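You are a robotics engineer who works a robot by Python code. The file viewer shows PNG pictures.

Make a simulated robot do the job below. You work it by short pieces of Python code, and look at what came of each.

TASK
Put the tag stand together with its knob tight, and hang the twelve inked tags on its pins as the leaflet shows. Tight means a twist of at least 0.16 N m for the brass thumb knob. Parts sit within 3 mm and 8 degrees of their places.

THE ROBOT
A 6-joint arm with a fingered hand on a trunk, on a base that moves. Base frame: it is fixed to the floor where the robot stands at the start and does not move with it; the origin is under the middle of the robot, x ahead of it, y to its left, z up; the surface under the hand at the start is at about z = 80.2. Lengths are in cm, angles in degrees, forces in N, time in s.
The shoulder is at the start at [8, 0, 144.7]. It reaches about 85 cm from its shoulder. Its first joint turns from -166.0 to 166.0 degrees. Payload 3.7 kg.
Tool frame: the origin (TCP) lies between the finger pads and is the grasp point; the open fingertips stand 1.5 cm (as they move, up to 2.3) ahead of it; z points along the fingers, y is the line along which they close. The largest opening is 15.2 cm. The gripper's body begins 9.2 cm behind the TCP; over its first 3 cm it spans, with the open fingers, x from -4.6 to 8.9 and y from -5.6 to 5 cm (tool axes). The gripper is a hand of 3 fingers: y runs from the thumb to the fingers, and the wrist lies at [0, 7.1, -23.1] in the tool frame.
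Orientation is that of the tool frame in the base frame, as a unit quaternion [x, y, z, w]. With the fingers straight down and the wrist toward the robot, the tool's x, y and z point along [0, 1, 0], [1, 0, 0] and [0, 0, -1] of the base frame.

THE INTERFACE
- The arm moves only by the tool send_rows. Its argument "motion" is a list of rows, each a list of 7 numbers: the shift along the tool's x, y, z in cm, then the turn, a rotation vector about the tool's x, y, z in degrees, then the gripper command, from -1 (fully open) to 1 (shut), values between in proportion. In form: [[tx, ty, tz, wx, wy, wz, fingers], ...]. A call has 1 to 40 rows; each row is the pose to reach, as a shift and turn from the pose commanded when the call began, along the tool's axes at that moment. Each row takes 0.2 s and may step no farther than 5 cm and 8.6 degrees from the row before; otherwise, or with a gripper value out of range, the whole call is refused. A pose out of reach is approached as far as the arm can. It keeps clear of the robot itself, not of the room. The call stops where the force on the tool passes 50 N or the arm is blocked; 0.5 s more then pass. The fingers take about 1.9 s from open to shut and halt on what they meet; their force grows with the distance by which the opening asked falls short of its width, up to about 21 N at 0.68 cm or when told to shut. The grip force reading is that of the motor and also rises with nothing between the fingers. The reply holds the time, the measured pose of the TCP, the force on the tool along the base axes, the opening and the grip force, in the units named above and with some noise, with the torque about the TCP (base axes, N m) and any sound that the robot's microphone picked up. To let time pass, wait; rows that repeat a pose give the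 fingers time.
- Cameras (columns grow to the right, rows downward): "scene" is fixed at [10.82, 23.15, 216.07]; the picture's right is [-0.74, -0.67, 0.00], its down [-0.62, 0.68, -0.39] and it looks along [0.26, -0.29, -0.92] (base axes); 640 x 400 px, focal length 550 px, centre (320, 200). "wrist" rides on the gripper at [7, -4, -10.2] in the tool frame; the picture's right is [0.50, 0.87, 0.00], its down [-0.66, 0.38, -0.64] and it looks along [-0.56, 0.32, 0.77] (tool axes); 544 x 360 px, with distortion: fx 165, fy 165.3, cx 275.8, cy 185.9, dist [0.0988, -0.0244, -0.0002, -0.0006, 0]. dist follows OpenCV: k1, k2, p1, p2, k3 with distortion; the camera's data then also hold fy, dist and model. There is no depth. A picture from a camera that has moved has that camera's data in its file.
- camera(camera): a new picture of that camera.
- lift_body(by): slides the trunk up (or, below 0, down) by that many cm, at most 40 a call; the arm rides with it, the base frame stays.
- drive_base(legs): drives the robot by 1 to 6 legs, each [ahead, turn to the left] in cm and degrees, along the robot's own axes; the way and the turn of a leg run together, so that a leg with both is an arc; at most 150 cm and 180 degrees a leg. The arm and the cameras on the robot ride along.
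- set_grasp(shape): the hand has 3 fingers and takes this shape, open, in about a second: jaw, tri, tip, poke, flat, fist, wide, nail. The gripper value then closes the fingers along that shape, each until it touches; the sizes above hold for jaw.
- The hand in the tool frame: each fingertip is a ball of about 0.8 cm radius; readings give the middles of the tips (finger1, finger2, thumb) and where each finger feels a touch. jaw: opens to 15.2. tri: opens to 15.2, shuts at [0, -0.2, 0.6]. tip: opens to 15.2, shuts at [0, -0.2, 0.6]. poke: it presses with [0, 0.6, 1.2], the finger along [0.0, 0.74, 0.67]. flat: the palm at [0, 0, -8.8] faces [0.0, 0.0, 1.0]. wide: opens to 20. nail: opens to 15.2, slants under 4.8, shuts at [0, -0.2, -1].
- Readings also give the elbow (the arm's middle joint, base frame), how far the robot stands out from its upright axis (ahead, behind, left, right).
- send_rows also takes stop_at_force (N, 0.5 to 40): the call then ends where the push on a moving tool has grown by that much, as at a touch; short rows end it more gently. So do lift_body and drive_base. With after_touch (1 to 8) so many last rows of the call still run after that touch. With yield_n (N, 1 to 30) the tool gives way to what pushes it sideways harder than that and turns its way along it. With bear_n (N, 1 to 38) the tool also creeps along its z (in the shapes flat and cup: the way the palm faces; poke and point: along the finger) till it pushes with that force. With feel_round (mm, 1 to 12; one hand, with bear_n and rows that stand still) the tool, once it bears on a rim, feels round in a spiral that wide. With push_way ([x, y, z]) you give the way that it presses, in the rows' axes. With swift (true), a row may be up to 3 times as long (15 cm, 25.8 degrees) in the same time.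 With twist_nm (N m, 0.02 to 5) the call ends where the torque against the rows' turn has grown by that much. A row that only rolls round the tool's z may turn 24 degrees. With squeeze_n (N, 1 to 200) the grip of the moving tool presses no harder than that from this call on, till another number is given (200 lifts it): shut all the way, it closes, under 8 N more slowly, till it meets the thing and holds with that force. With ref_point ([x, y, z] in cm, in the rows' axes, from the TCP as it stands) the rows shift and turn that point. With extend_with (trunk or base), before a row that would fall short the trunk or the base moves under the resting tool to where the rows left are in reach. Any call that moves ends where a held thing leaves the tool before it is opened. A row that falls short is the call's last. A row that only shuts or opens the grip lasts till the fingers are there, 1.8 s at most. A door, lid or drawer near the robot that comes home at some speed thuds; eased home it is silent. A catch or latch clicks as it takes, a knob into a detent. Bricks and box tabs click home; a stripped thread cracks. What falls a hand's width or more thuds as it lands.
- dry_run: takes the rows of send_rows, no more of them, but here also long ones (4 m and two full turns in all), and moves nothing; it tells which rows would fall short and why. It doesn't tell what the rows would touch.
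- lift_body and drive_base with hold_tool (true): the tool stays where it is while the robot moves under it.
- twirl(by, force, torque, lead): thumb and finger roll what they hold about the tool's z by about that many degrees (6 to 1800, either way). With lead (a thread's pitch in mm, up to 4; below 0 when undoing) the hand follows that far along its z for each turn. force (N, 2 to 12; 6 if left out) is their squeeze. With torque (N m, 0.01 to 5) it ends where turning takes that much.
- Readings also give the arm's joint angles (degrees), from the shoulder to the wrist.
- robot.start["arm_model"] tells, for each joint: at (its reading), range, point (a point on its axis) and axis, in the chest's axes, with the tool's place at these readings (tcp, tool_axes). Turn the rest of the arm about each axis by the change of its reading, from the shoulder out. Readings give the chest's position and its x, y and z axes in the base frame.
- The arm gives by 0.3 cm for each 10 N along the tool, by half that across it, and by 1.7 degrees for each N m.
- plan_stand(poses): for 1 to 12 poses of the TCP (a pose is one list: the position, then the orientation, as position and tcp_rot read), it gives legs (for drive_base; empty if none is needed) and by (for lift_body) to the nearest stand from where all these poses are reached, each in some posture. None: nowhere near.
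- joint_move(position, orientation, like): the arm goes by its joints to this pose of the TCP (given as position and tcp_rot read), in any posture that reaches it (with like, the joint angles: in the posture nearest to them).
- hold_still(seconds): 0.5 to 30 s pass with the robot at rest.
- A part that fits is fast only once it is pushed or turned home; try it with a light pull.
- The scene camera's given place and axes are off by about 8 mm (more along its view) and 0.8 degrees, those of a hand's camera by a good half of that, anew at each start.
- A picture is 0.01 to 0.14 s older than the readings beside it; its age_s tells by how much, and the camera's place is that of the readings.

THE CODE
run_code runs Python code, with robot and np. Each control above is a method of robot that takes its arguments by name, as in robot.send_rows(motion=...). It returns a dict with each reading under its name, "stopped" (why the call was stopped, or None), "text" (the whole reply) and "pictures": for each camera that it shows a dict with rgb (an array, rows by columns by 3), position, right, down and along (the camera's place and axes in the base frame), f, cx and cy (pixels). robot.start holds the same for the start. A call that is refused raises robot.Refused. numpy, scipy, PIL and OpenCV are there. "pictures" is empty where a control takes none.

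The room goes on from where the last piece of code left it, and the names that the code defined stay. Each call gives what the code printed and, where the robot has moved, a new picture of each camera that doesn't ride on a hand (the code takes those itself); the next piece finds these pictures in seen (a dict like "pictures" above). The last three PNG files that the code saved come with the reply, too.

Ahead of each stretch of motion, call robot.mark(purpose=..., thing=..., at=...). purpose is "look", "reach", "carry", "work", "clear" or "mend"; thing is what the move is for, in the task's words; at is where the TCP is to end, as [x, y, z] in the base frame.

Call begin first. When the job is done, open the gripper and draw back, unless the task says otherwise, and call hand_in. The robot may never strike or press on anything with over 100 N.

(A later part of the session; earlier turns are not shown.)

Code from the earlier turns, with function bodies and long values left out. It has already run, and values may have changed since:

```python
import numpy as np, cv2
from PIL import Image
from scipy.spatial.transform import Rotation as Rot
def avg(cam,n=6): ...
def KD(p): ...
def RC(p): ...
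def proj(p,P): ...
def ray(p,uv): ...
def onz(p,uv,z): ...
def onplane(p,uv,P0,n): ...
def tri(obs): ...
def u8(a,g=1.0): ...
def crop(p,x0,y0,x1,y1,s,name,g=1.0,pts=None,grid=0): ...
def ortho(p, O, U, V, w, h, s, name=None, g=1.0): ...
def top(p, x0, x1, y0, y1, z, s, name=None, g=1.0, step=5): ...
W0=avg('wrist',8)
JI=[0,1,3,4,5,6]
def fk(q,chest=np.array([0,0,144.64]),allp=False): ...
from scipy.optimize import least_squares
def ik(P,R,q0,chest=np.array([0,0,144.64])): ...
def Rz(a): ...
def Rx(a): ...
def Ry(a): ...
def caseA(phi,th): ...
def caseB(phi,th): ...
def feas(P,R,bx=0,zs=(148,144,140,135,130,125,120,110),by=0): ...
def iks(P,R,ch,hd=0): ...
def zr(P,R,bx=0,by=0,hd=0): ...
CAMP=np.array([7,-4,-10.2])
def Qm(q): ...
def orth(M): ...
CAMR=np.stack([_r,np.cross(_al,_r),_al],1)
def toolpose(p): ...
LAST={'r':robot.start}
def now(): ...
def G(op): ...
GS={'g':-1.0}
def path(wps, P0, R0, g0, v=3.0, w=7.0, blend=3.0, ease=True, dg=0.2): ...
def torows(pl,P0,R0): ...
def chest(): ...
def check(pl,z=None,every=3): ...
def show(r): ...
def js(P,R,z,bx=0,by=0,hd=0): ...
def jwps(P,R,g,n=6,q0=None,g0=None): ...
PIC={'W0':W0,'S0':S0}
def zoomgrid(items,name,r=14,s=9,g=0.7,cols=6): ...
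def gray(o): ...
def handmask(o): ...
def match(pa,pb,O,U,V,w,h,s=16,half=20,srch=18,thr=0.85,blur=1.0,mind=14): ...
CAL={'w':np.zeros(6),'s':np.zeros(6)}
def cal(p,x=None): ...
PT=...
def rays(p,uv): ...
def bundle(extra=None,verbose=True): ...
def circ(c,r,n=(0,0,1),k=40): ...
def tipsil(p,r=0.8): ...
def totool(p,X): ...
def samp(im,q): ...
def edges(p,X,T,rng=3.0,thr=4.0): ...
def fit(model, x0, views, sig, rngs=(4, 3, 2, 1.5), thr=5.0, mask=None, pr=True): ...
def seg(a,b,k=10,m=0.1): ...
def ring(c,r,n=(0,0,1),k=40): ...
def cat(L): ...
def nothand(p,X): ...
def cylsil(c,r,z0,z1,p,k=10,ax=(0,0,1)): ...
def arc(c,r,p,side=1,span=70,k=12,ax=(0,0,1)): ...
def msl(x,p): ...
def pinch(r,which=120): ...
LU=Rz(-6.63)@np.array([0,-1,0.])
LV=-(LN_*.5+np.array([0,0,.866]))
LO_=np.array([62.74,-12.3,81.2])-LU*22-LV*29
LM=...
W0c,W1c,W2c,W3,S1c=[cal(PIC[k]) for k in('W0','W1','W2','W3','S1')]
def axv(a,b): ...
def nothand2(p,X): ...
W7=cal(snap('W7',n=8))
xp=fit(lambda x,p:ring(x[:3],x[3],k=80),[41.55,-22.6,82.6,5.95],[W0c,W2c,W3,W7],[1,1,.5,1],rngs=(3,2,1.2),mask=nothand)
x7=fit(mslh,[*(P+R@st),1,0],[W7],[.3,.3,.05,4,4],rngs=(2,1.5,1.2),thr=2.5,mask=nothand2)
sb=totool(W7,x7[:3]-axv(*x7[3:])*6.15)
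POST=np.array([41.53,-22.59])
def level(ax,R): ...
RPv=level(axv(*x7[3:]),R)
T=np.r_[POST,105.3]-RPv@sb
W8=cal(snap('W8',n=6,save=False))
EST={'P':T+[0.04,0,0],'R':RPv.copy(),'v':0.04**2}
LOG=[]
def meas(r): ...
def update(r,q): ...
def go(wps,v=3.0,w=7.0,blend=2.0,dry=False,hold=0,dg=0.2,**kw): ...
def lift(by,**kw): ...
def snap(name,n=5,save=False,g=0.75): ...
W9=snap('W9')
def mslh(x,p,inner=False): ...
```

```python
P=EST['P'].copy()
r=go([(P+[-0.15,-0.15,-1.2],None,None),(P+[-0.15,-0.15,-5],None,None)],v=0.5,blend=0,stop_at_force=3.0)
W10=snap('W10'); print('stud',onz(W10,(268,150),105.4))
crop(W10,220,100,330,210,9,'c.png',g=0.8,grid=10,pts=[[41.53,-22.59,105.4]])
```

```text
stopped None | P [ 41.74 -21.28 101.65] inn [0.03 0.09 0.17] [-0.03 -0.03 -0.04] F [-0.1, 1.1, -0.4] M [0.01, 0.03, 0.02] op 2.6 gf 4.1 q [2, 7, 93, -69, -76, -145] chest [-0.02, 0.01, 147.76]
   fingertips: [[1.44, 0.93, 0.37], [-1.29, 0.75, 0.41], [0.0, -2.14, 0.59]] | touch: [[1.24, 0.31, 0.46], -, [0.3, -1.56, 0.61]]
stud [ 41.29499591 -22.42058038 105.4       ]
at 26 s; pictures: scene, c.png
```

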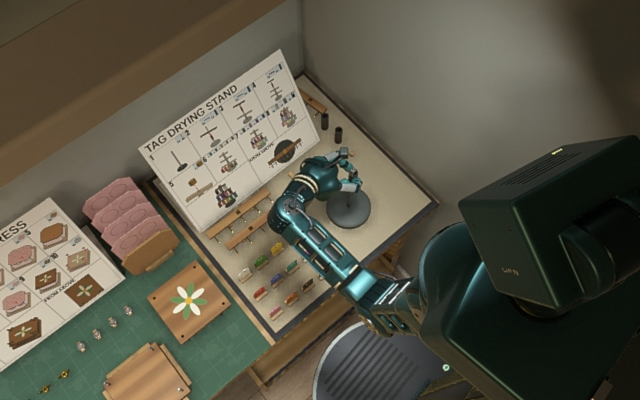

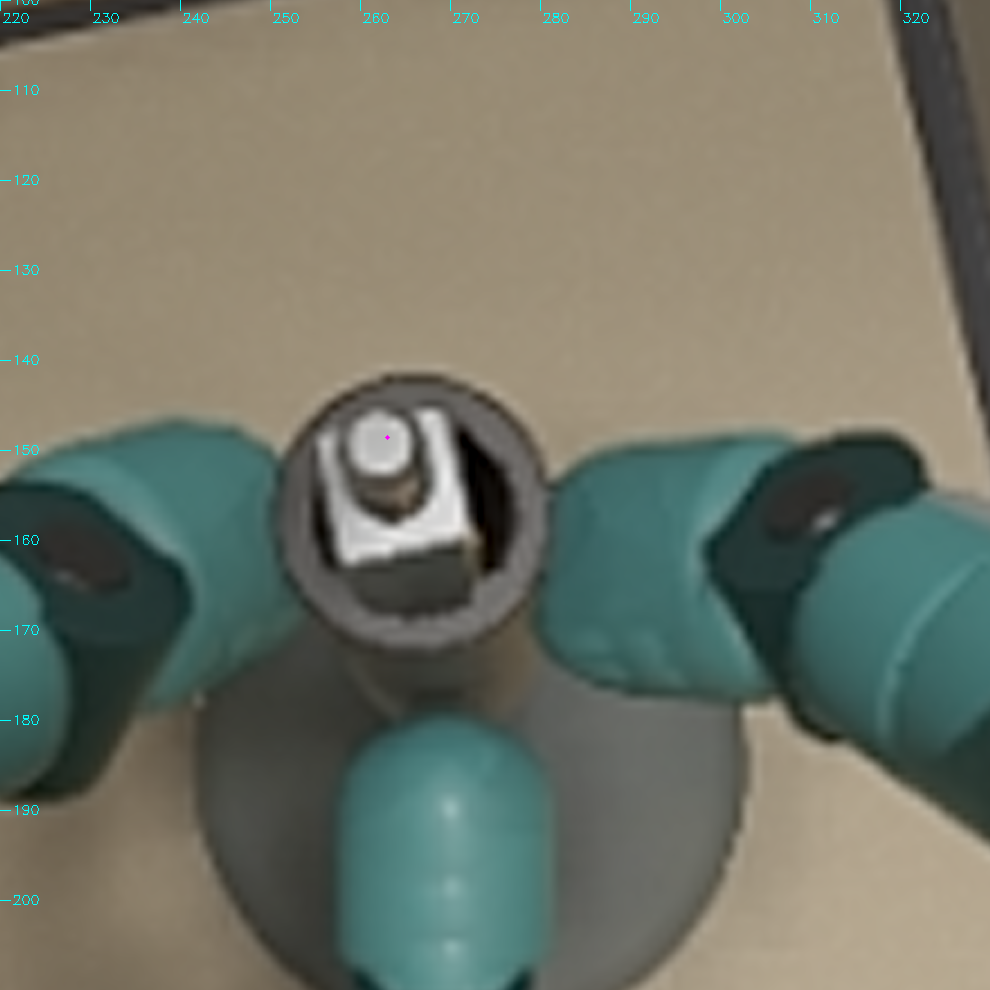

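```python
r=lift(-15.2,stop_at_force=3.0)
W11=snap('W11',save=True); print('mouth',EST['P']+EST['R']@sb)
```

```text
stopped the force on the tool changed by as much as was asked; the commanded pose is now the measured one | P [ 41.68 -21.15  87.57] inn [-0.05  0.13  1.12] [-0.01 -0.04  0.03] F [0.7, -0.4, -0.7] M [0.0, -0.02, 0.0] op 2.64 gf 4.8 q [2, 7, 93, -69, -76, -145] chest [0.06, -0.04, 133.72]
   fingertips: [[1.44, 0.93, 0.37], [-1.29, 0.75, 0.41], [-0.03, -1.9, 0.52]] | touch: [[1.24, 0.43, 0.49], -, [0.23, -1.47, 0.53]] | stopped: the force on the tool changed by as much as was asked; the commanded pose is now the measured one
mouth [ 41.42075409 -22.49996149  83.21703335]
at 35 s; pictures: scene, W11.png
```

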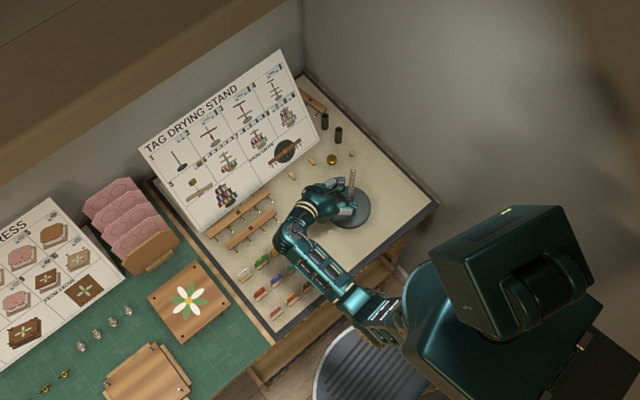

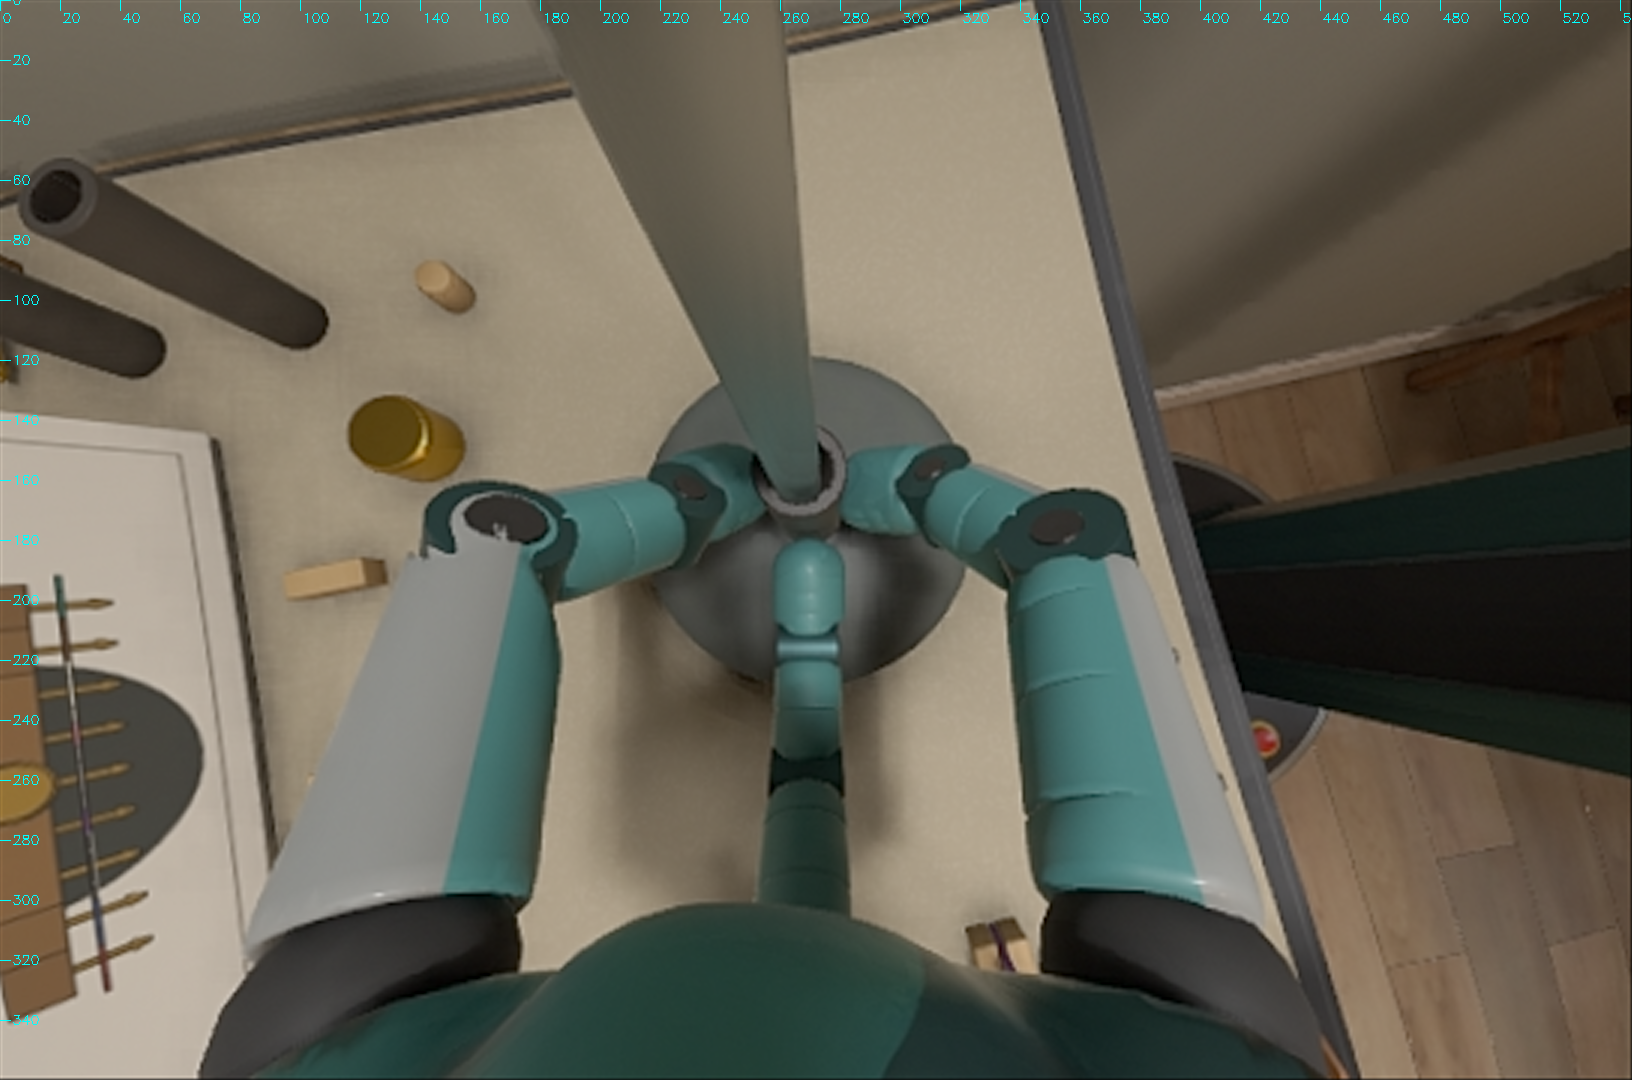

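```python
def barframe(x):
    R=Rz(x[3]); 
    if len(x)>7: R=R@Rx(x[7])@Ry(x[8])
    return np.array(x[:3]),R     # local x: away from pins, local y: along bar; origin: hole centre on top face
def rect(c,R,a,b,z=0,k=(4,14),m=0.1):
    C=[c+R@np.array([sx*a,sy*b,z]) for sx,sy in[(-1,-1),(1,-1),(1,1),(-1,1)]]
    return cat([seg(C[i],C[(i+1)%4],k[i%2],m) for i in range(4)])
def mbar(x,p):
    c,R=barframe(x); return cat([rect(c,R,x[4]/2,x[5]/2,0,(4,24),0.05),rect(c,R,x[6]/2,x[6]/2,0,(3,3),.25)])
B5=fit(mbar,[61.94,-1.53,82.78,-6.8,2.2,20.5,1.1],[W0c,W1c,W2c,S1c],[.3,.3,.2,2,.3,1,.1],rngs=(3,2,1.2),mask=nothand)
B4=fit(mbar,[56.28,-.62,82.75,-6.8,2.2,16.3,1.1],[W0c,W1c,S1c],[.3,.3,.2,2,.3,1,.1],rngs=(3,2,1.2),mask=nothand)
B3=fit(mbar,[71.79,-40.47,81.91,-87,2.2,11.8,1.1],[W2c,W3,W7],[.3,.3,.2,4,.3,1,.1],rngs=(3,2,1.2),mask=nothand)
X=np.vstack([mbar(B,None)[0] for B in(B5,B4,B3)])
crop(W0c,270,0,540,180,5.5,'c.png',g=0.7,pts=X,grid=10)
crop(W1c,255,145,375,245,11,'c2.png',g=0.7,pts=X,grid=10)
Image.fromarray(np.vstack([crop(W3,60,125,190,185,10,None,g=0.7,pts=X,grid=10),crop(W2c,80,85,210,145,10,None,g=0.7,pts=X,grid=10)])).save('c3.png')
```

```text
fit [62.179 -1.535 82.787 -7.324  2.687 20.155  0.968] n [44, 67, 22, 64] med 0.15 inl 0.68
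fit [56.274 -0.641 82.784 -7.355  2.166 15.649  1.085] n [51, 64, 68] med 0.11 inl 0.85
fit [ 71.559 -40.38   82.131 -87.773   2.218  11.149   1.057] n [68, 66, 47] med 0.12 inl 0.93
at 35 s; pictures: c.png, c2.png, c3.png
```

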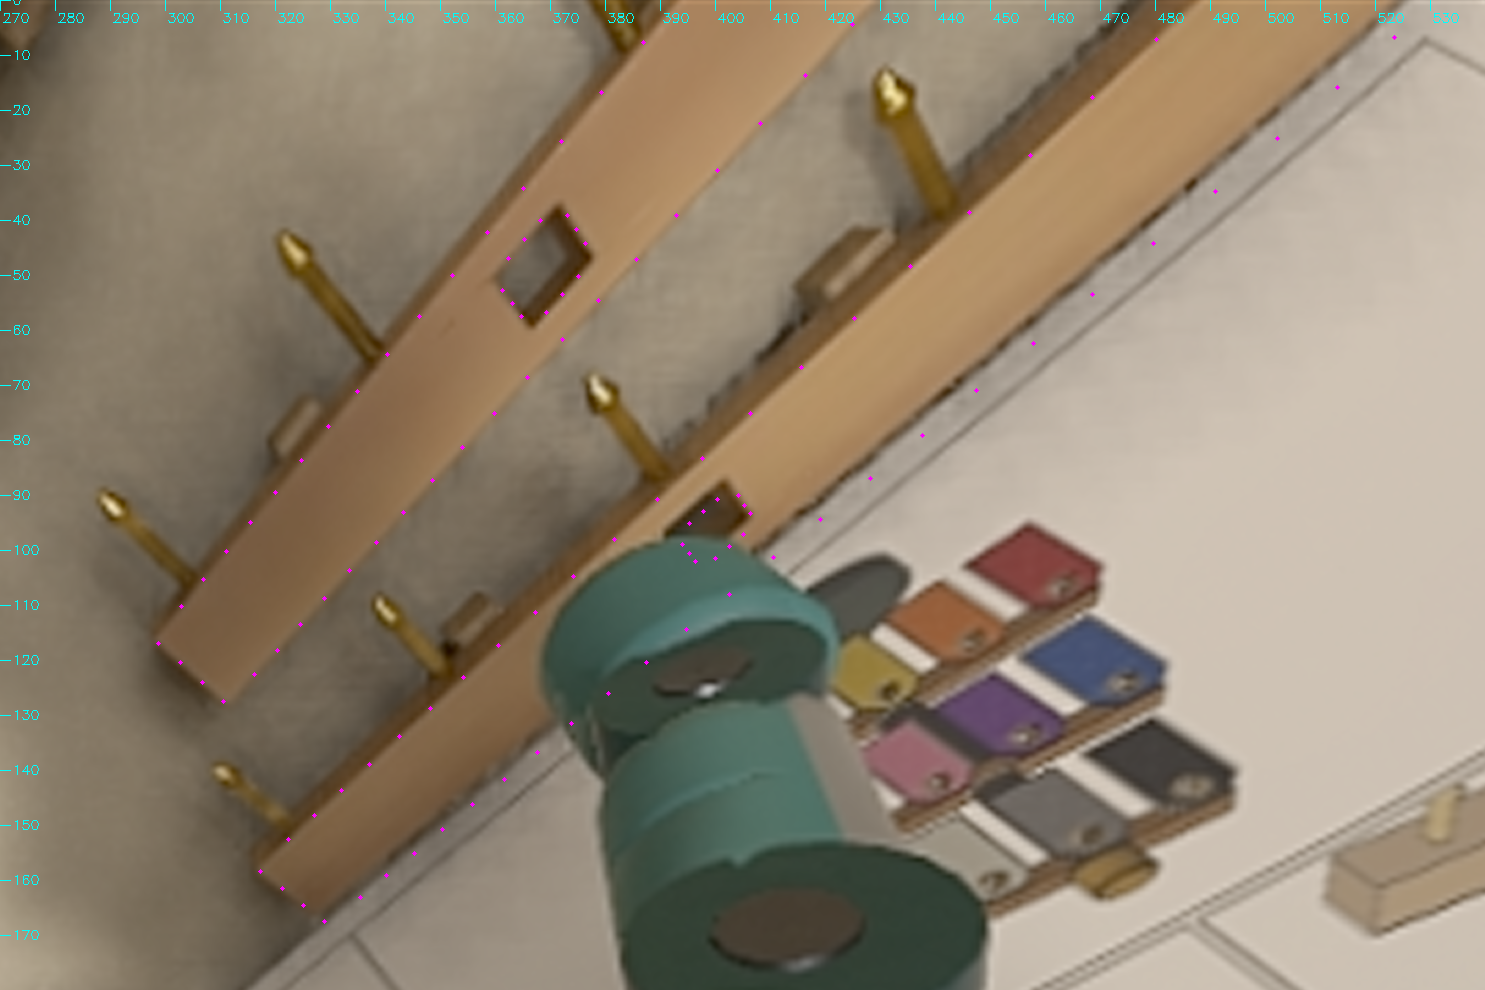

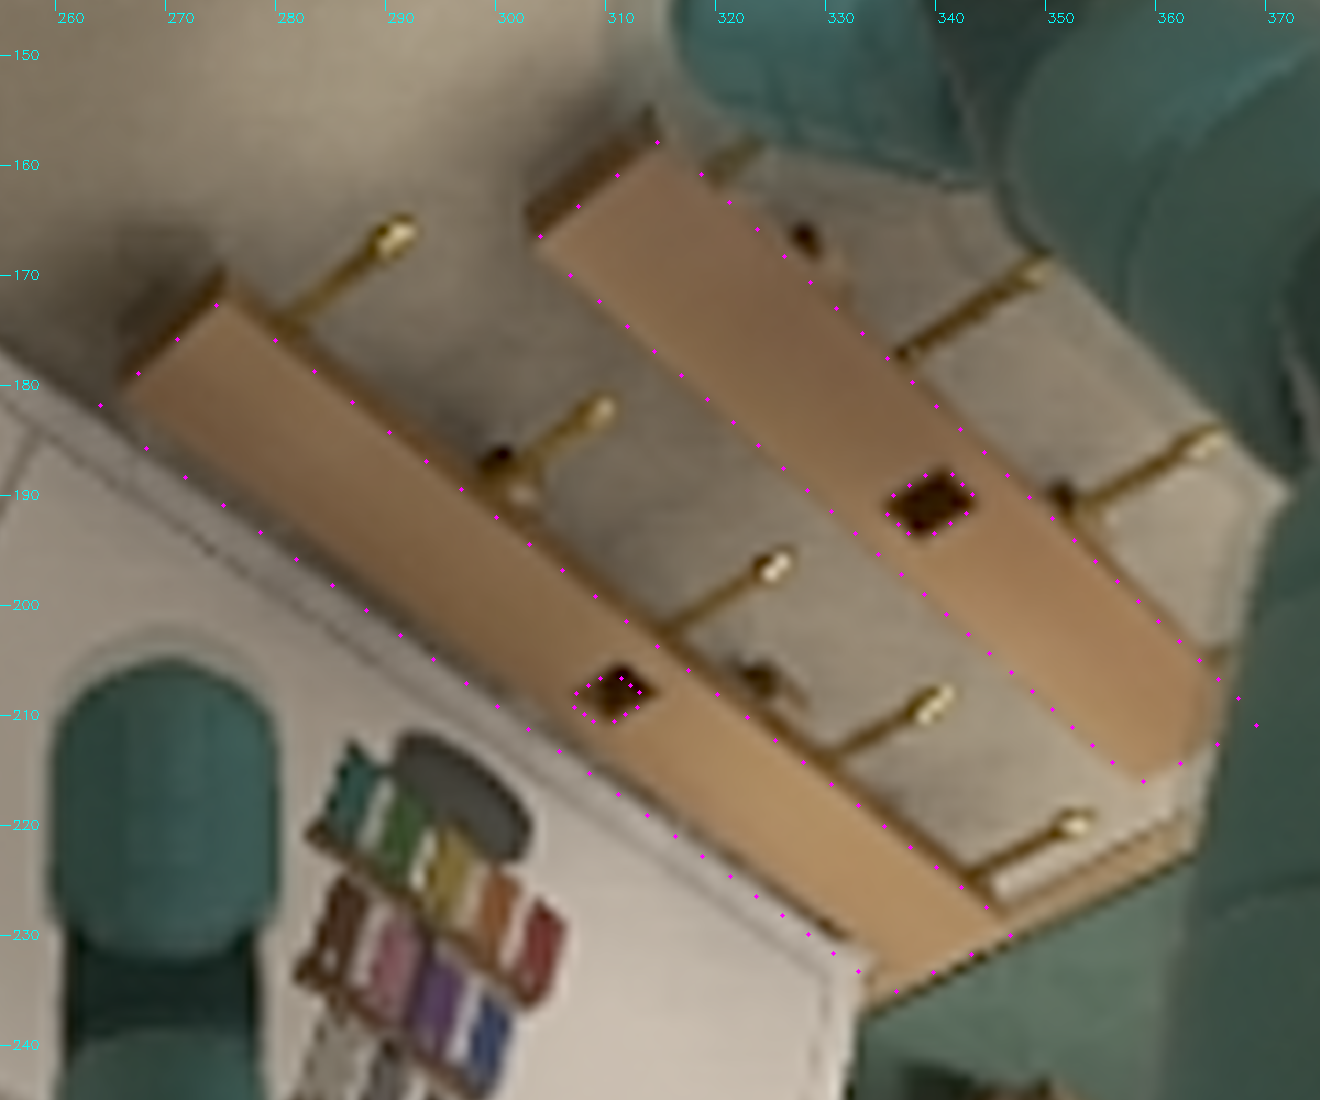

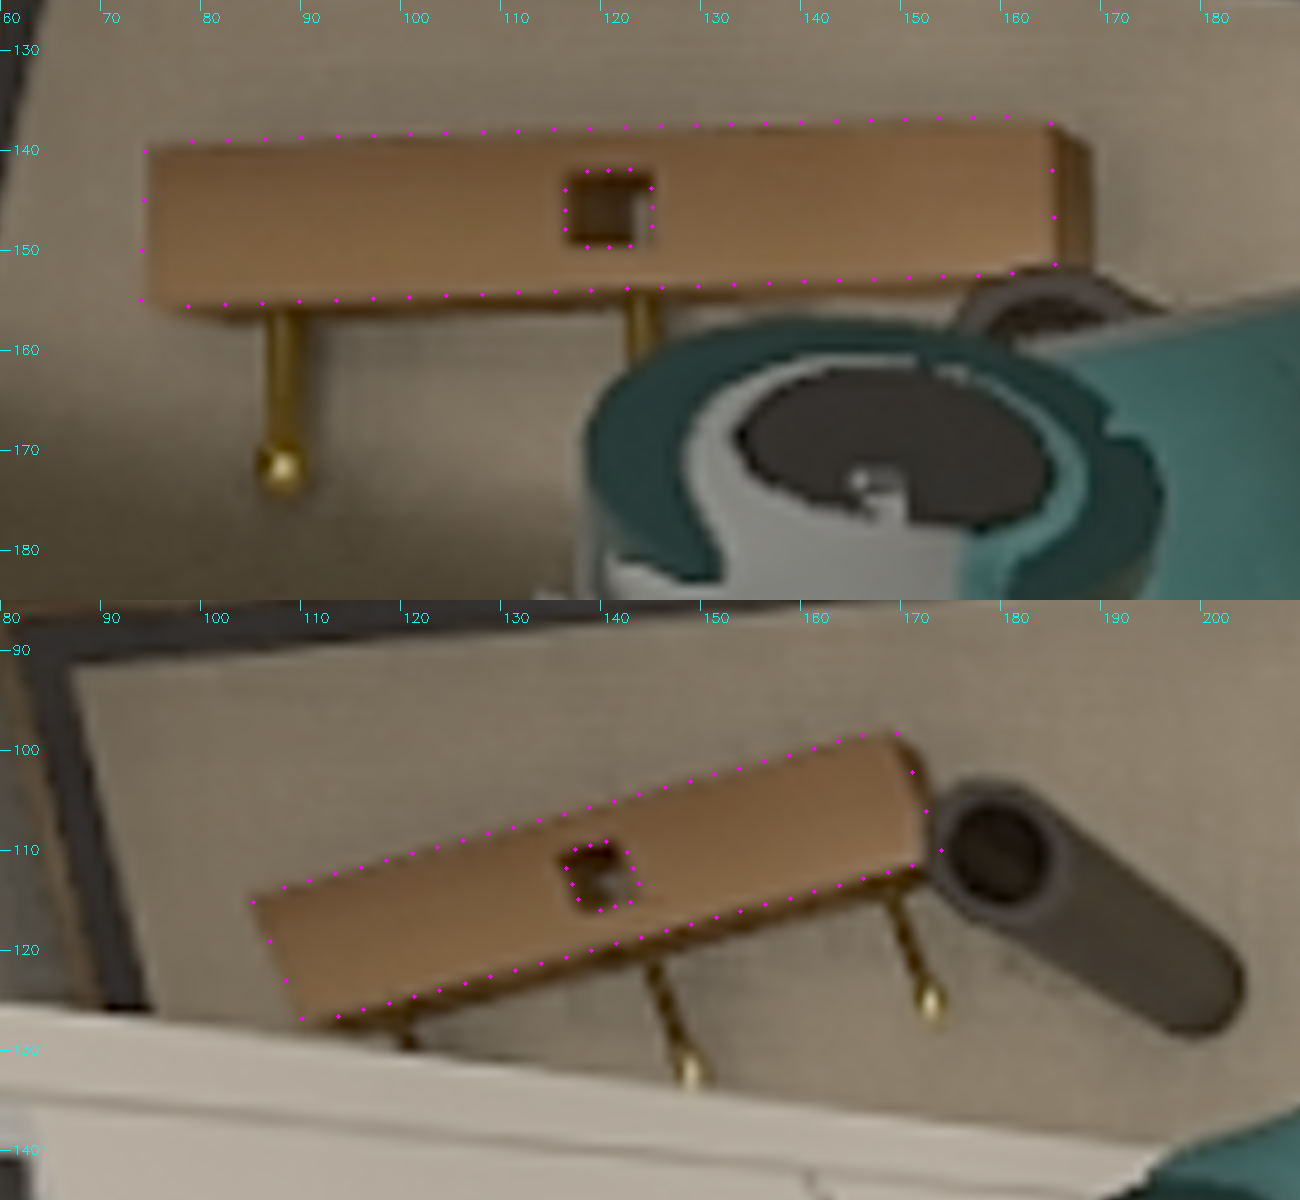

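```python
YAW=-7.3
RB=caseA(YAW,0)@Rz(-120)
B5=fit(mbar,[61.94,-1.53,82.78,-7.3,2.2,20.15,1.08],[W0c,W1c,W2c,S1c],[.3,.3,.2,2,.01,.1,.01],rngs=(1.5,1.2),mask=nothand)
print('blocks',[Rz(-YAW)@(onz(W0c,uv,81.9)-B5[:3]) for uv in[(424,48),(356,111)]])
c,Rb=barframe(B5)
Pg=c+Rb@np.array([0.62,7.0,0]); Pg[2]=82.9
P=EST['P'].copy(); fw=Rz(-110)@np.array([1,0,0.])
robot.mark(purpose='clear',thing='first sleeve',at=(P-fw*6+[0,0,4]).tolist())
go([(P+[0,0,-0.5],None,None),(None,None,G(4.6))],v=0.3,blend=0,dg=0.15)
wp=[(P-fw*4+[0,0,1.5],None,None),(P-fw*9+[2,0,6],None,None),(Pg+[-1,0,9],RB,G(4.2)),(Pg+[0,0,4.5],None,None)]
pl=go(wp,dry=True)
```

```text
fit [61.889 -1.566 82.865 -7.335  2.198 20.048  1.073] n [51, 68, 26, 64] med 0.1 inl 0.93
blocks [array([-1.38385057,  3.37130317, -0.96492348]), array([-1.56982143, -3.35270638, -0.96492348])]
stopped None | P [ 41.75 -21.21  87.1 ] inn [ 0.13 -0.1   0.06] [-0.02  0.02 -0.04] F [0.1, -0.4, 0.6] M [-0.01, 0.02, 0.02] op 4.47 gf 0.1 q [2, 7, 92, -69, -75, -144] chest [0.06, -0.03, 133.71]
   mean force: [-0.57, 0.26, 0.02] | fingertips: [[2.65, 1.47, 0.58], [-2.69, 1.45, 0.66], [0.0, -3.05, 0.61]]
0 [ 42.  -20.6  87.4] [[1, 8, 92, -69, -77, -144]] elbow [ 16.  -0. 100.]
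3 [ 45.1 -14.8  91.6] [[-8, 14, 92, -71, -87, -147]] elbow [ 20.   2. 101.]
6 [50.3 -8.7 93.2] [[-12, 25, 85, -65, -95, -141]] elbow [ 25.   4. 104.]
9 [56.  -2.1 92.6] [[-13, 35, 74, -53, -98, -126]] elbow [ 30.   5. 108.]
12 [61.5  4.2 91.7] [[-13, 44, 60, -41, -95, -109]] elbow [ 34.   6. 112.]
15 [63.4  5.3 87.4] [[-13, 48, 43, -39, -84, -98]] elbow [ 35.   6. 113.]
16 every row is in reach
fingertips at the last pose, as now bent (base frame): [[60.3, 5.7, 86.8], [65.3, 7.8, 86.8], [64.6, 2.5, 86.8]]
at 37 s; pictures: scene
```

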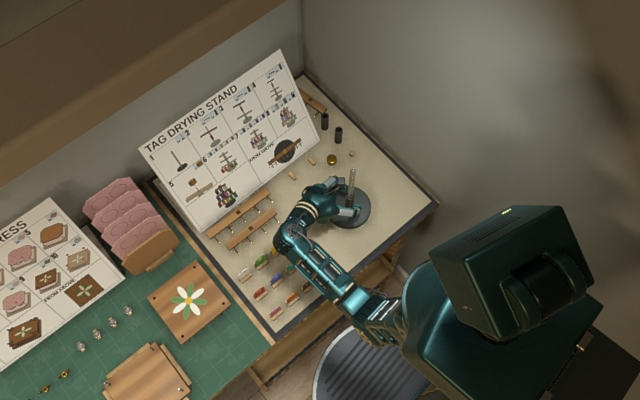

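```python
robot.mark(purpose='reach',thing='five-pin arm',at=Pg.tolist())
wp=[(P-fw*4+[0,0,2.5],None,None),(P-fw*8+[2,0,7],None,None),(Pg+[-1.5,0,9],RB,G(4.2)),(Pg+[-0.3,0,4.5],None,None)]
go(wp,hold=1); W12=snap('W12',save=True)
crop(W12,100,60,420,280,5,'c.png',g=0.7,pts=np.vstack([mbar(B5,None)[0],tipsil(W12)]),grid=10)
```

```text
stopped None | P [63.1   5.41 87.52] inn [-0.    0.12  0.13] [-0.23 -0.12 -0.1 ] F [0.0, 0.1, -0.8] M [0.02, 0.01, 0.0] op 4.21 gf 0.1 q [-13, 47, 46, -40, -86, -99] chest [0.07, -0.03, 133.71]
   fingertips: [[2.59, 1.5, 0.69], [-2.5, 1.54, 0.65], [0.05, -2.91, 0.65]]
at 41 s; pictures: scene, W12.png, c.png
```

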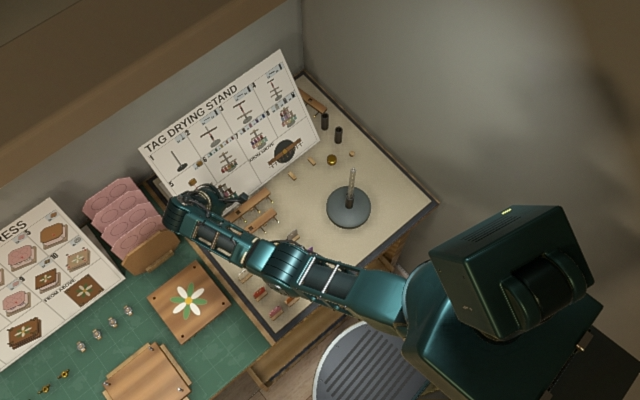

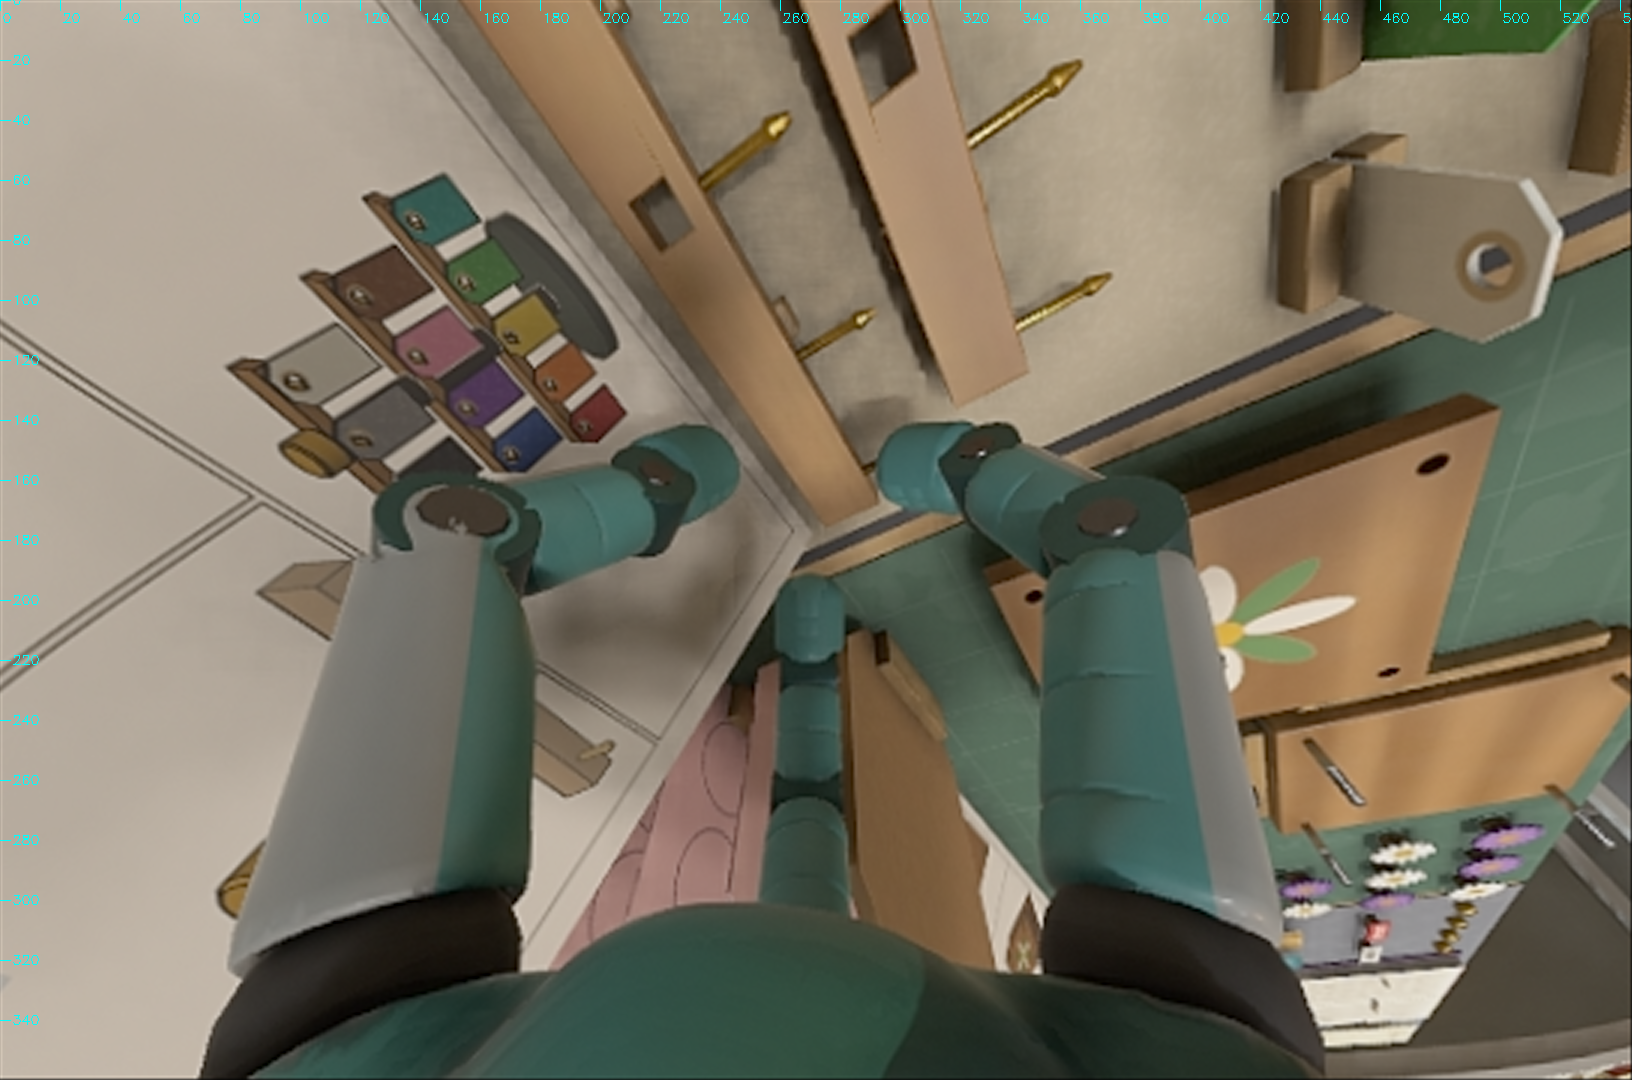

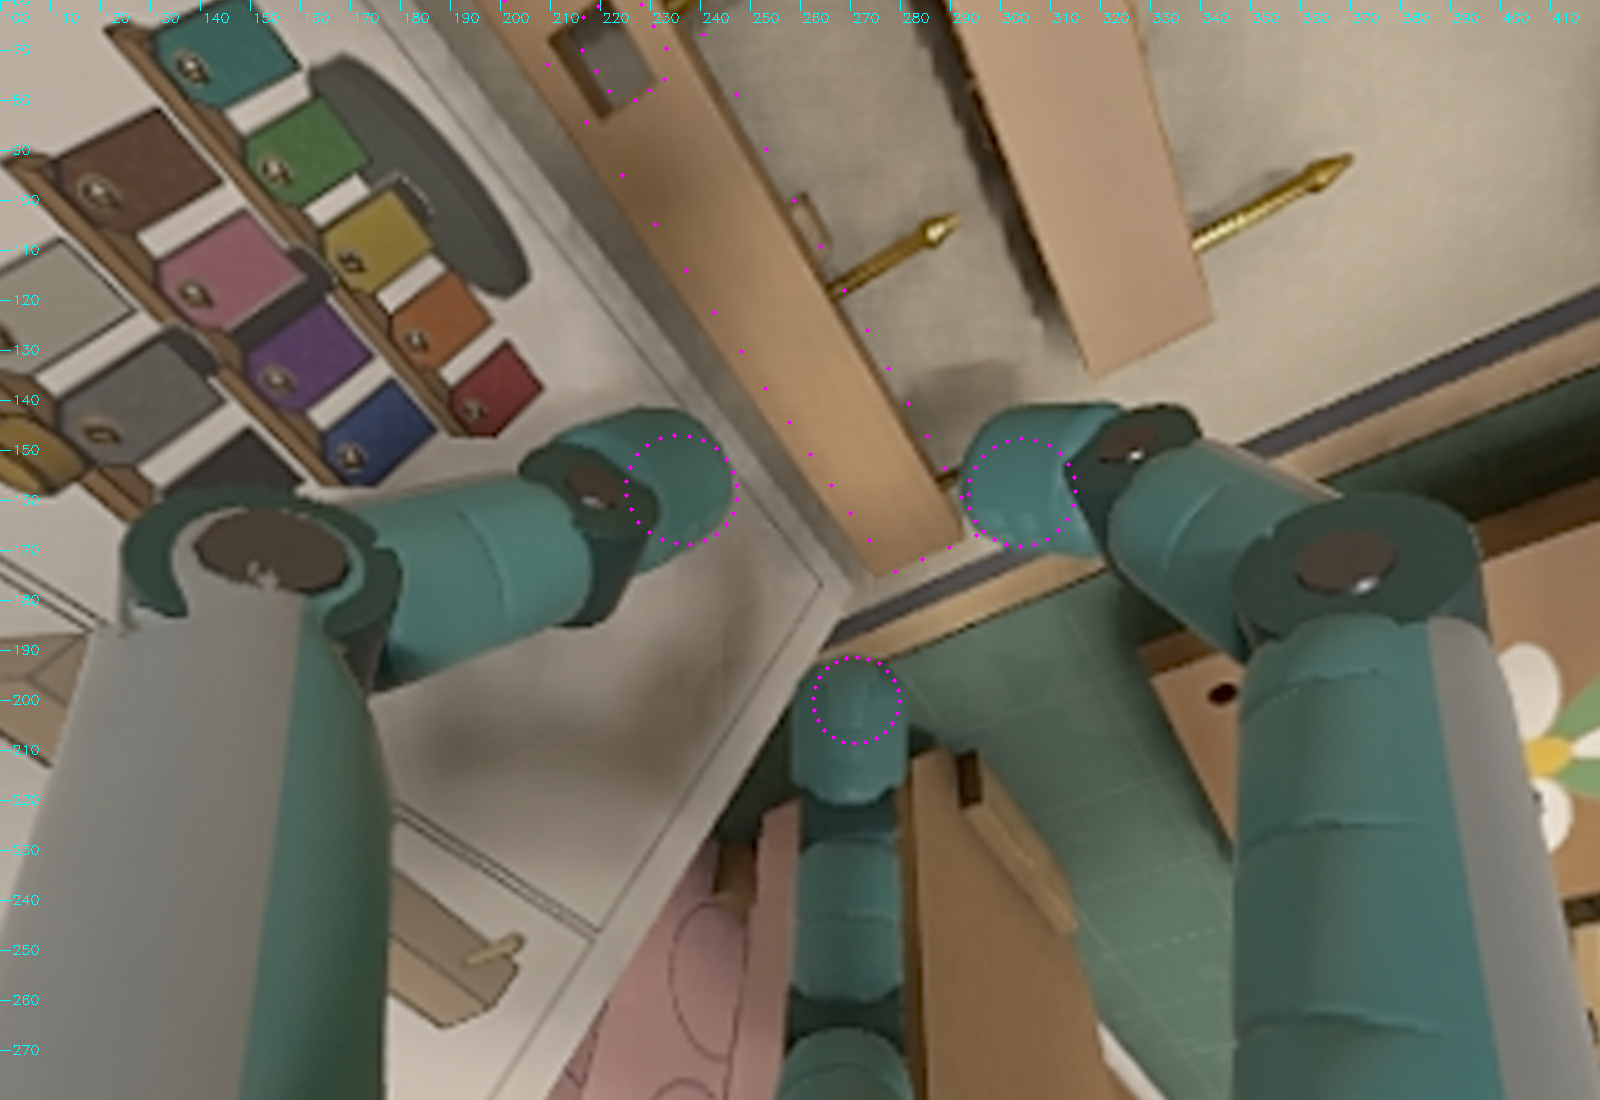

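```python
for a,b in[('W12','W0'),('W12','W1'),('W12','S1'),('W7','W2'),('W7','S1'),('W7','W0'),('W11','W0'),('W11','W2'),('W11','W1'),('W7','W3'),('W2','W3')]:
    m=match(cal(PIC[a]),cal(PIC[b]),LO_,LU,LV,45,30,blur=2.0 if b=='S1' else 1.3,srch=14); print(a,b,len(m)); LM+=[(a,b,u,v) for u,v in m]
X={k:tri([(cal(PIC[v]),uv) for v,uv in PT[k].items()])[0] for k in PT}
new=[('W12','h5',(220.2,71.2)),('W12','h4',(293.8,17)),('W7','mat',(314,115.5)),('W7','m2',(105.6,153.8)),('W7','b1',(219.8,227.5)),('W7','b2',(215.7,200)),('W11','s2',(18.6,65.3)),('W11','b2',(108.5,193.3)),('W11','knob',(129,144.5)),('W7','s2',(197,155.5)),('W4','knob',(241,229))]
zoomgrid([(PIC[v],uv,k+v) for v,k,uv in new],'z.png',r=22,s=8,cols=4)
```

```text
W12 W0 5
W12 W1 13
W12 S1 16
W7 W2 29
W7 S1 32
W7 W0 14
W11 W0 9
W11 W2 8
W11 W1 4
W7 W3 4
W2 W3 5
at 41 s; pictures: z.png
```

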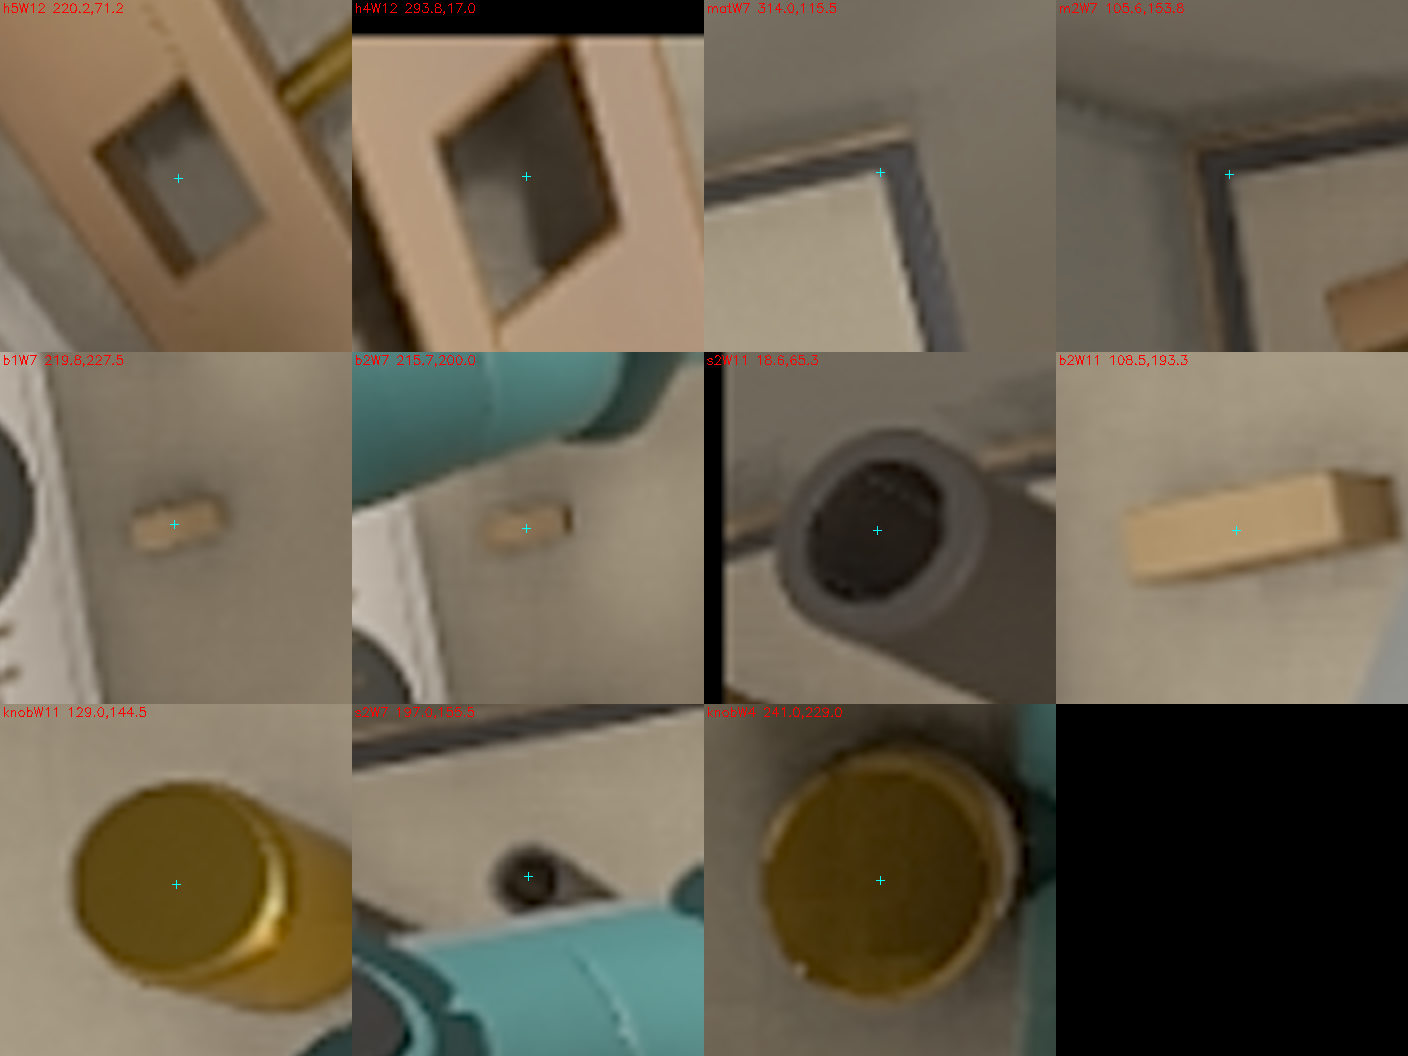

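```python
for v,k,uv in [('W12','h5',(220.5,71.6)),('W12','h4',(294.4,18.2)),('W7','mat',(314,115.5)),('W7','m2',(105.6,153.8)),('W7','b1',(219.9,227.6)),('W7','b2',(215.7,199.9)),('W11','s2',(18.5,65.3)),('W11','b2',(108.2,192.9)),('W11','knob',(128.3,143.6)),('W7','s2',(197.1,155.8))]: PT[k][v]=uv
PT['stud']={'W2':(488,156.3),'W7':(291.9,178.4)}
def nudge(p,d):
    q=dict(p); q['position']=p['position']+d[:3]; R=Rot.from_rotvec(np.radians(d[3:])).as_matrix()@orth(RC(p)); q['right'],q['down'],q['along']=R.T; return q
def bundle2(sp=0.09,sr=0.1,intr=False,verbose=True):
    names=list(PT); groups={}
    for a,b,u,v in LM: groups.setdefault((a,b),[]).append((u,v))
    groups={k:np.array(v) for k,v in groups.items()}
    used=sorted({k for g in groups for k in g}|{v for k in PT for v in PT[k]}); wv=[k for k in used if k[0]=='W']
    X0=np.array([tri([(cal(PIC[v]),uv) for v,uv in PT[k].items()])[0] for k in names]); n0=19+6*len(wv)
    def f(x,det=False):
        C={k:cal(PIC[k],x[:6] if k[0]=='W' else x[6:12]) for k in used}
        for i,k in enumerate(wv):
            C[k]=nudge(C[k],x[19+6*i:25+6*i]); C[k]['f']=165*(1+x[15]);C[k]['fy']=165.3*(1+x[15]);C[k]['cx']=275.8+x[16];C[k]['cy']=185.9+x[17];C[k]['dist']=W0['dist']+[x[18],0,0,0,0]
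        n=Rz(x[12])@np.array([np.cos(np.radians(x[13])),0,-np.sin(np.radians(x[13]))]); P0=np.array([x[14],-12.3,81.2])
        res=[];d={}
        for (a,b),m in groups.items():
            r=rays(C[a],m[:,0]); X=C[a]['position']+r*(((P0-C[a]['position'])@n)/(r@n))[:,None]
            e=(proj(C[b],X)-m[:,1]).ravel()/0.25; res.append(np.sign(e)*np.sqrt(2*np.log1p(e*e/2))); d[a+b]=np.round(np.median(np.abs(e))*.25,2)
        X=x[n0:].reshape(-1,3)
        for k,Xk in zip(names,X):
            es=[proj(C[v],Xk)-uv for v,uv in PT[k].items()]; res+=[e/0.25 for e in es]; d[k]=(np.round(Xk,2).tolist(),np.round(np.abs(es).max(),2))
        res.append(x[:12]/np.array([.4,.4,.5,.6,.6,.6,.8,.8,1.5,.8,.8,.8]))
        res.append(x[15:19]/(np.array([.01,2,2,.01])*(1 if intr else 1e-3)))
        res.append((x[19:n0].reshape(-1,6)/np.array([sp]*3+[sr]*3)).ravel())
        return d if det else np.concatenate(res)
    s=least_squares(f,np.r_[CAL['w'],CAL['s'],-7,30,62.9,np.zeros(n0-15),X0.ravel()],x_scale='jac')
    sd=np.sqrt(np.diag(np.linalg.inv(s.jac.T@s.jac)))
    np.set_printoptions(suppress=True,linewidth=170)
    print('cost',s.cost,np.round(s.x[:19],3),'\nsd',np.round(sd[:19],3))
    for i,k in enumerate(wv): print(k,np.round(s.x[19+6*i:25+6*i],2))
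    if verbose: print(f(s.x,True))
    return s,wv
s1,wv=bundle2(); s2,wv=bundle2(intr=True,verbose=False)
```

```text
cost 190.3546583164747 [ 0.381  0.132 -0.058 -0.273  0.64  -0.039 -0.133  0.173 -1.886 -0.109  0.184  0.373 -6.812 29.896 62.885  0.    -0.    -0.    -0.   ] 
sd [0.065 0.095 0.134 0.07  0.074 0.127 0.315 0.289 0.374 0.114 0.123 0.135 0.139 0.099 0.174 0.    0.002 0.002 0.   ]
W0 [0.01 0.01 0.   0.03 0.04 0.06]
W1 [ 0.02  0.01  0.06  0.   -0.05 -0.04]
W11 [ 0.05 -0.05 -0.06  0.02 -0.01 -0.05]
W12 [-0.06 -0.01 -0.04  0.01  0.01  0.03]
W2 [-0.02  0.05  0.   -0.01 -0.01 -0.02]
W3 [-0.03 -0.04  0.04 -0.05 -0.01 -0.01]
W7 [ 0.03  0.02 -0.02  0.05  0.02  0.02]
{'W0W1': np.float64(0.08), 'W0W2': np.float64(0.12), 'W1W2': np.float64(0.08), 'W0S1': np.float64(0.07), 'W1S1': np.float64(0.11), 'W2S1': np.float64(0.07), 'W3W0': np.float64(0.05), 'W3W1': np.float64(0.15), 'W12W0': np.float64(0.1), 'W12W1': np.float64(0.04), 'W12S1': np.float64(0.05), 'W7W2': np.float64(0.06), 'W7S1': np.float64(0.04), 'W7W0': np.float64(0.05), 'W11W0': np.float64(0.07), 'W11W2': np.float64(0.05), 'W11W1': np.float64(0.05), 'W7W3': np.float64(0.67), 'W2W3': np.float64(1.43), 'knob': ([54.13, -30.06, 82.87], np.float64(0.44)), 's1': ([51.31, -35.4, 87.25], np.float64(0.27)), 's2': ([57.12, -36.25, 87.18], np.float64(0.23)), 's3': ([62.84, -37.03, 87.17], np.float64(0.08)), 'b1': ([59.0, -19.3, 82.09], np.float64(0.46)), 'b2': ([58.04, -26.17, 82.05], np.float64(0.62)), 'h4': ([56.38, -0.6, 83.04], np.float64(0.24)), 'h5': ([62.0, -1.58, 83.11], np.float64(0.13)), 'h3': ([71.7, -40.55, 82.04], np.float64(0.15)), 'mat': ([26.14, -38.98, 81.08], np.float64(0.24)), 'm2': ([79.3, -46.13, 81.32], np.float64(0.23)), 'stud': ([41.55, -22.39, 105.55], np.float64(0.06))}
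cost 184.52105328606643 [ 0.311  0.117 -0.06  -0.243  0.625  0.042  0.041 -0.044 -1.958 -0.191  0.121  0.421 -6.966 29.978 62.879  0.001 -0.412 -0.297 -0.   ] 
sd [0.07  0.095 0.14  0.079 0.078 0.128 0.322 0.303 0.384 0.119 0.126 0.137 0.145 0.105 0.178 0.002 0.183 0.159 0.001]
W0 [-0.    0.03  0.02  0.01  0.01  0.05]
W1 [ 0.04 -0.    0.07 -0.01 -0.03 -0.03]
W11 [ 0.04 -0.03 -0.06  0.03 -0.01 -0.03]
W12 [-0.05 -0.01 -0.03  0.01  0.01  0.01]
W2 [-0.02  0.03  0.    0.   -0.01 -0.02]
W3 [-0.05 -0.03  0.04 -0.07  0.   -0.01]
W7 [ 0.04 -0.   -0.04  0.05  0.    0.03]
at 41 s; pictures: none, as the robot has not moved
```

```python
CAL['w']=s1.x[:6].copy();CAL['s']=s1.x[6:12].copy()
VW={k:nudge(cal(PIC[k]),s1.x[19+6*i:25+6*i]) for i,k in enumerate(wv)}; VW['S1']=cal(PIC['S1'])
W0c,W1c,W2c,S1c=VW['W0'],VW['W1'],VW['W2'],VW['S1']
B5=fit(mbar,[62,-1.58,83.08,-7.0,2.2,20.1,1.08],[VW[k] for k in('W0','W1','W2','W12')],[.3,.3,.2,2,.02,.1,.02],rngs=(1.5,1.2),mask=nothand)
B4=fit(mbar,[56.38,-.6,83.05,-7.0,2.2,15.6,1.08],[VW[k] for k in('W0','W1','W12')],[.3,.3,.2,2,.02,.1,.02],rngs=(1.5,1.2),mask=nothand)
W12=VW['W12']; c,Rb=barframe(B5)
crop(W12,100,0,420,220,5,'c.png',g=0.7,pts=np.vstack([mbar(B5,None)[0],mbar(B4,None)[0],tipsil(W12)]),grid=10)
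print('leaflet foot in bar frame',[Rb.T@(onz(W12,uv,81.08)-c) for uv in[(270,178),(200,91)]])
for nm,o in[('tip45',[(W0c,(429.5,12.5)),(W12,(291.8,103)),(W1c,(342,208))]),('tip0',[(W0c,(377,68)),(W12,(263.7,38.5)),(W1c,(327.3,195))])]:
    X,e=tri(o); print(nm,Rb.T@(X-c),e)
```

```text
fit [62.001 -1.57  83.087 -7.795  2.175 19.982  1.075] n [51, 67, 26, 49] med 0.12 inl 0.91
fit [56.399 -0.611 83.064 -7.776  2.168 15.609  1.091] n [51, 64, 42] med 0.18 inl 0.83
leaflet foot in bar frame [array([ 2.59499312, 11.26086445, -2.00695115]), array([ 3.07679827,  0.14053908, -2.00695115])]
tip45 [-3.64710548  4.35535241 -0.39654707] [array([ 0.6, -0. ]), array([ 0.4, -0.3]), array([-0.1, -0.1])]
tip0 [-3.59640945  0.01331669 -0.54295208] [array([-0. , -0.3]), array([ 0.1, -0.2]), array([-0.1,  0.1])]
at 41 s; pictures: c.png
```

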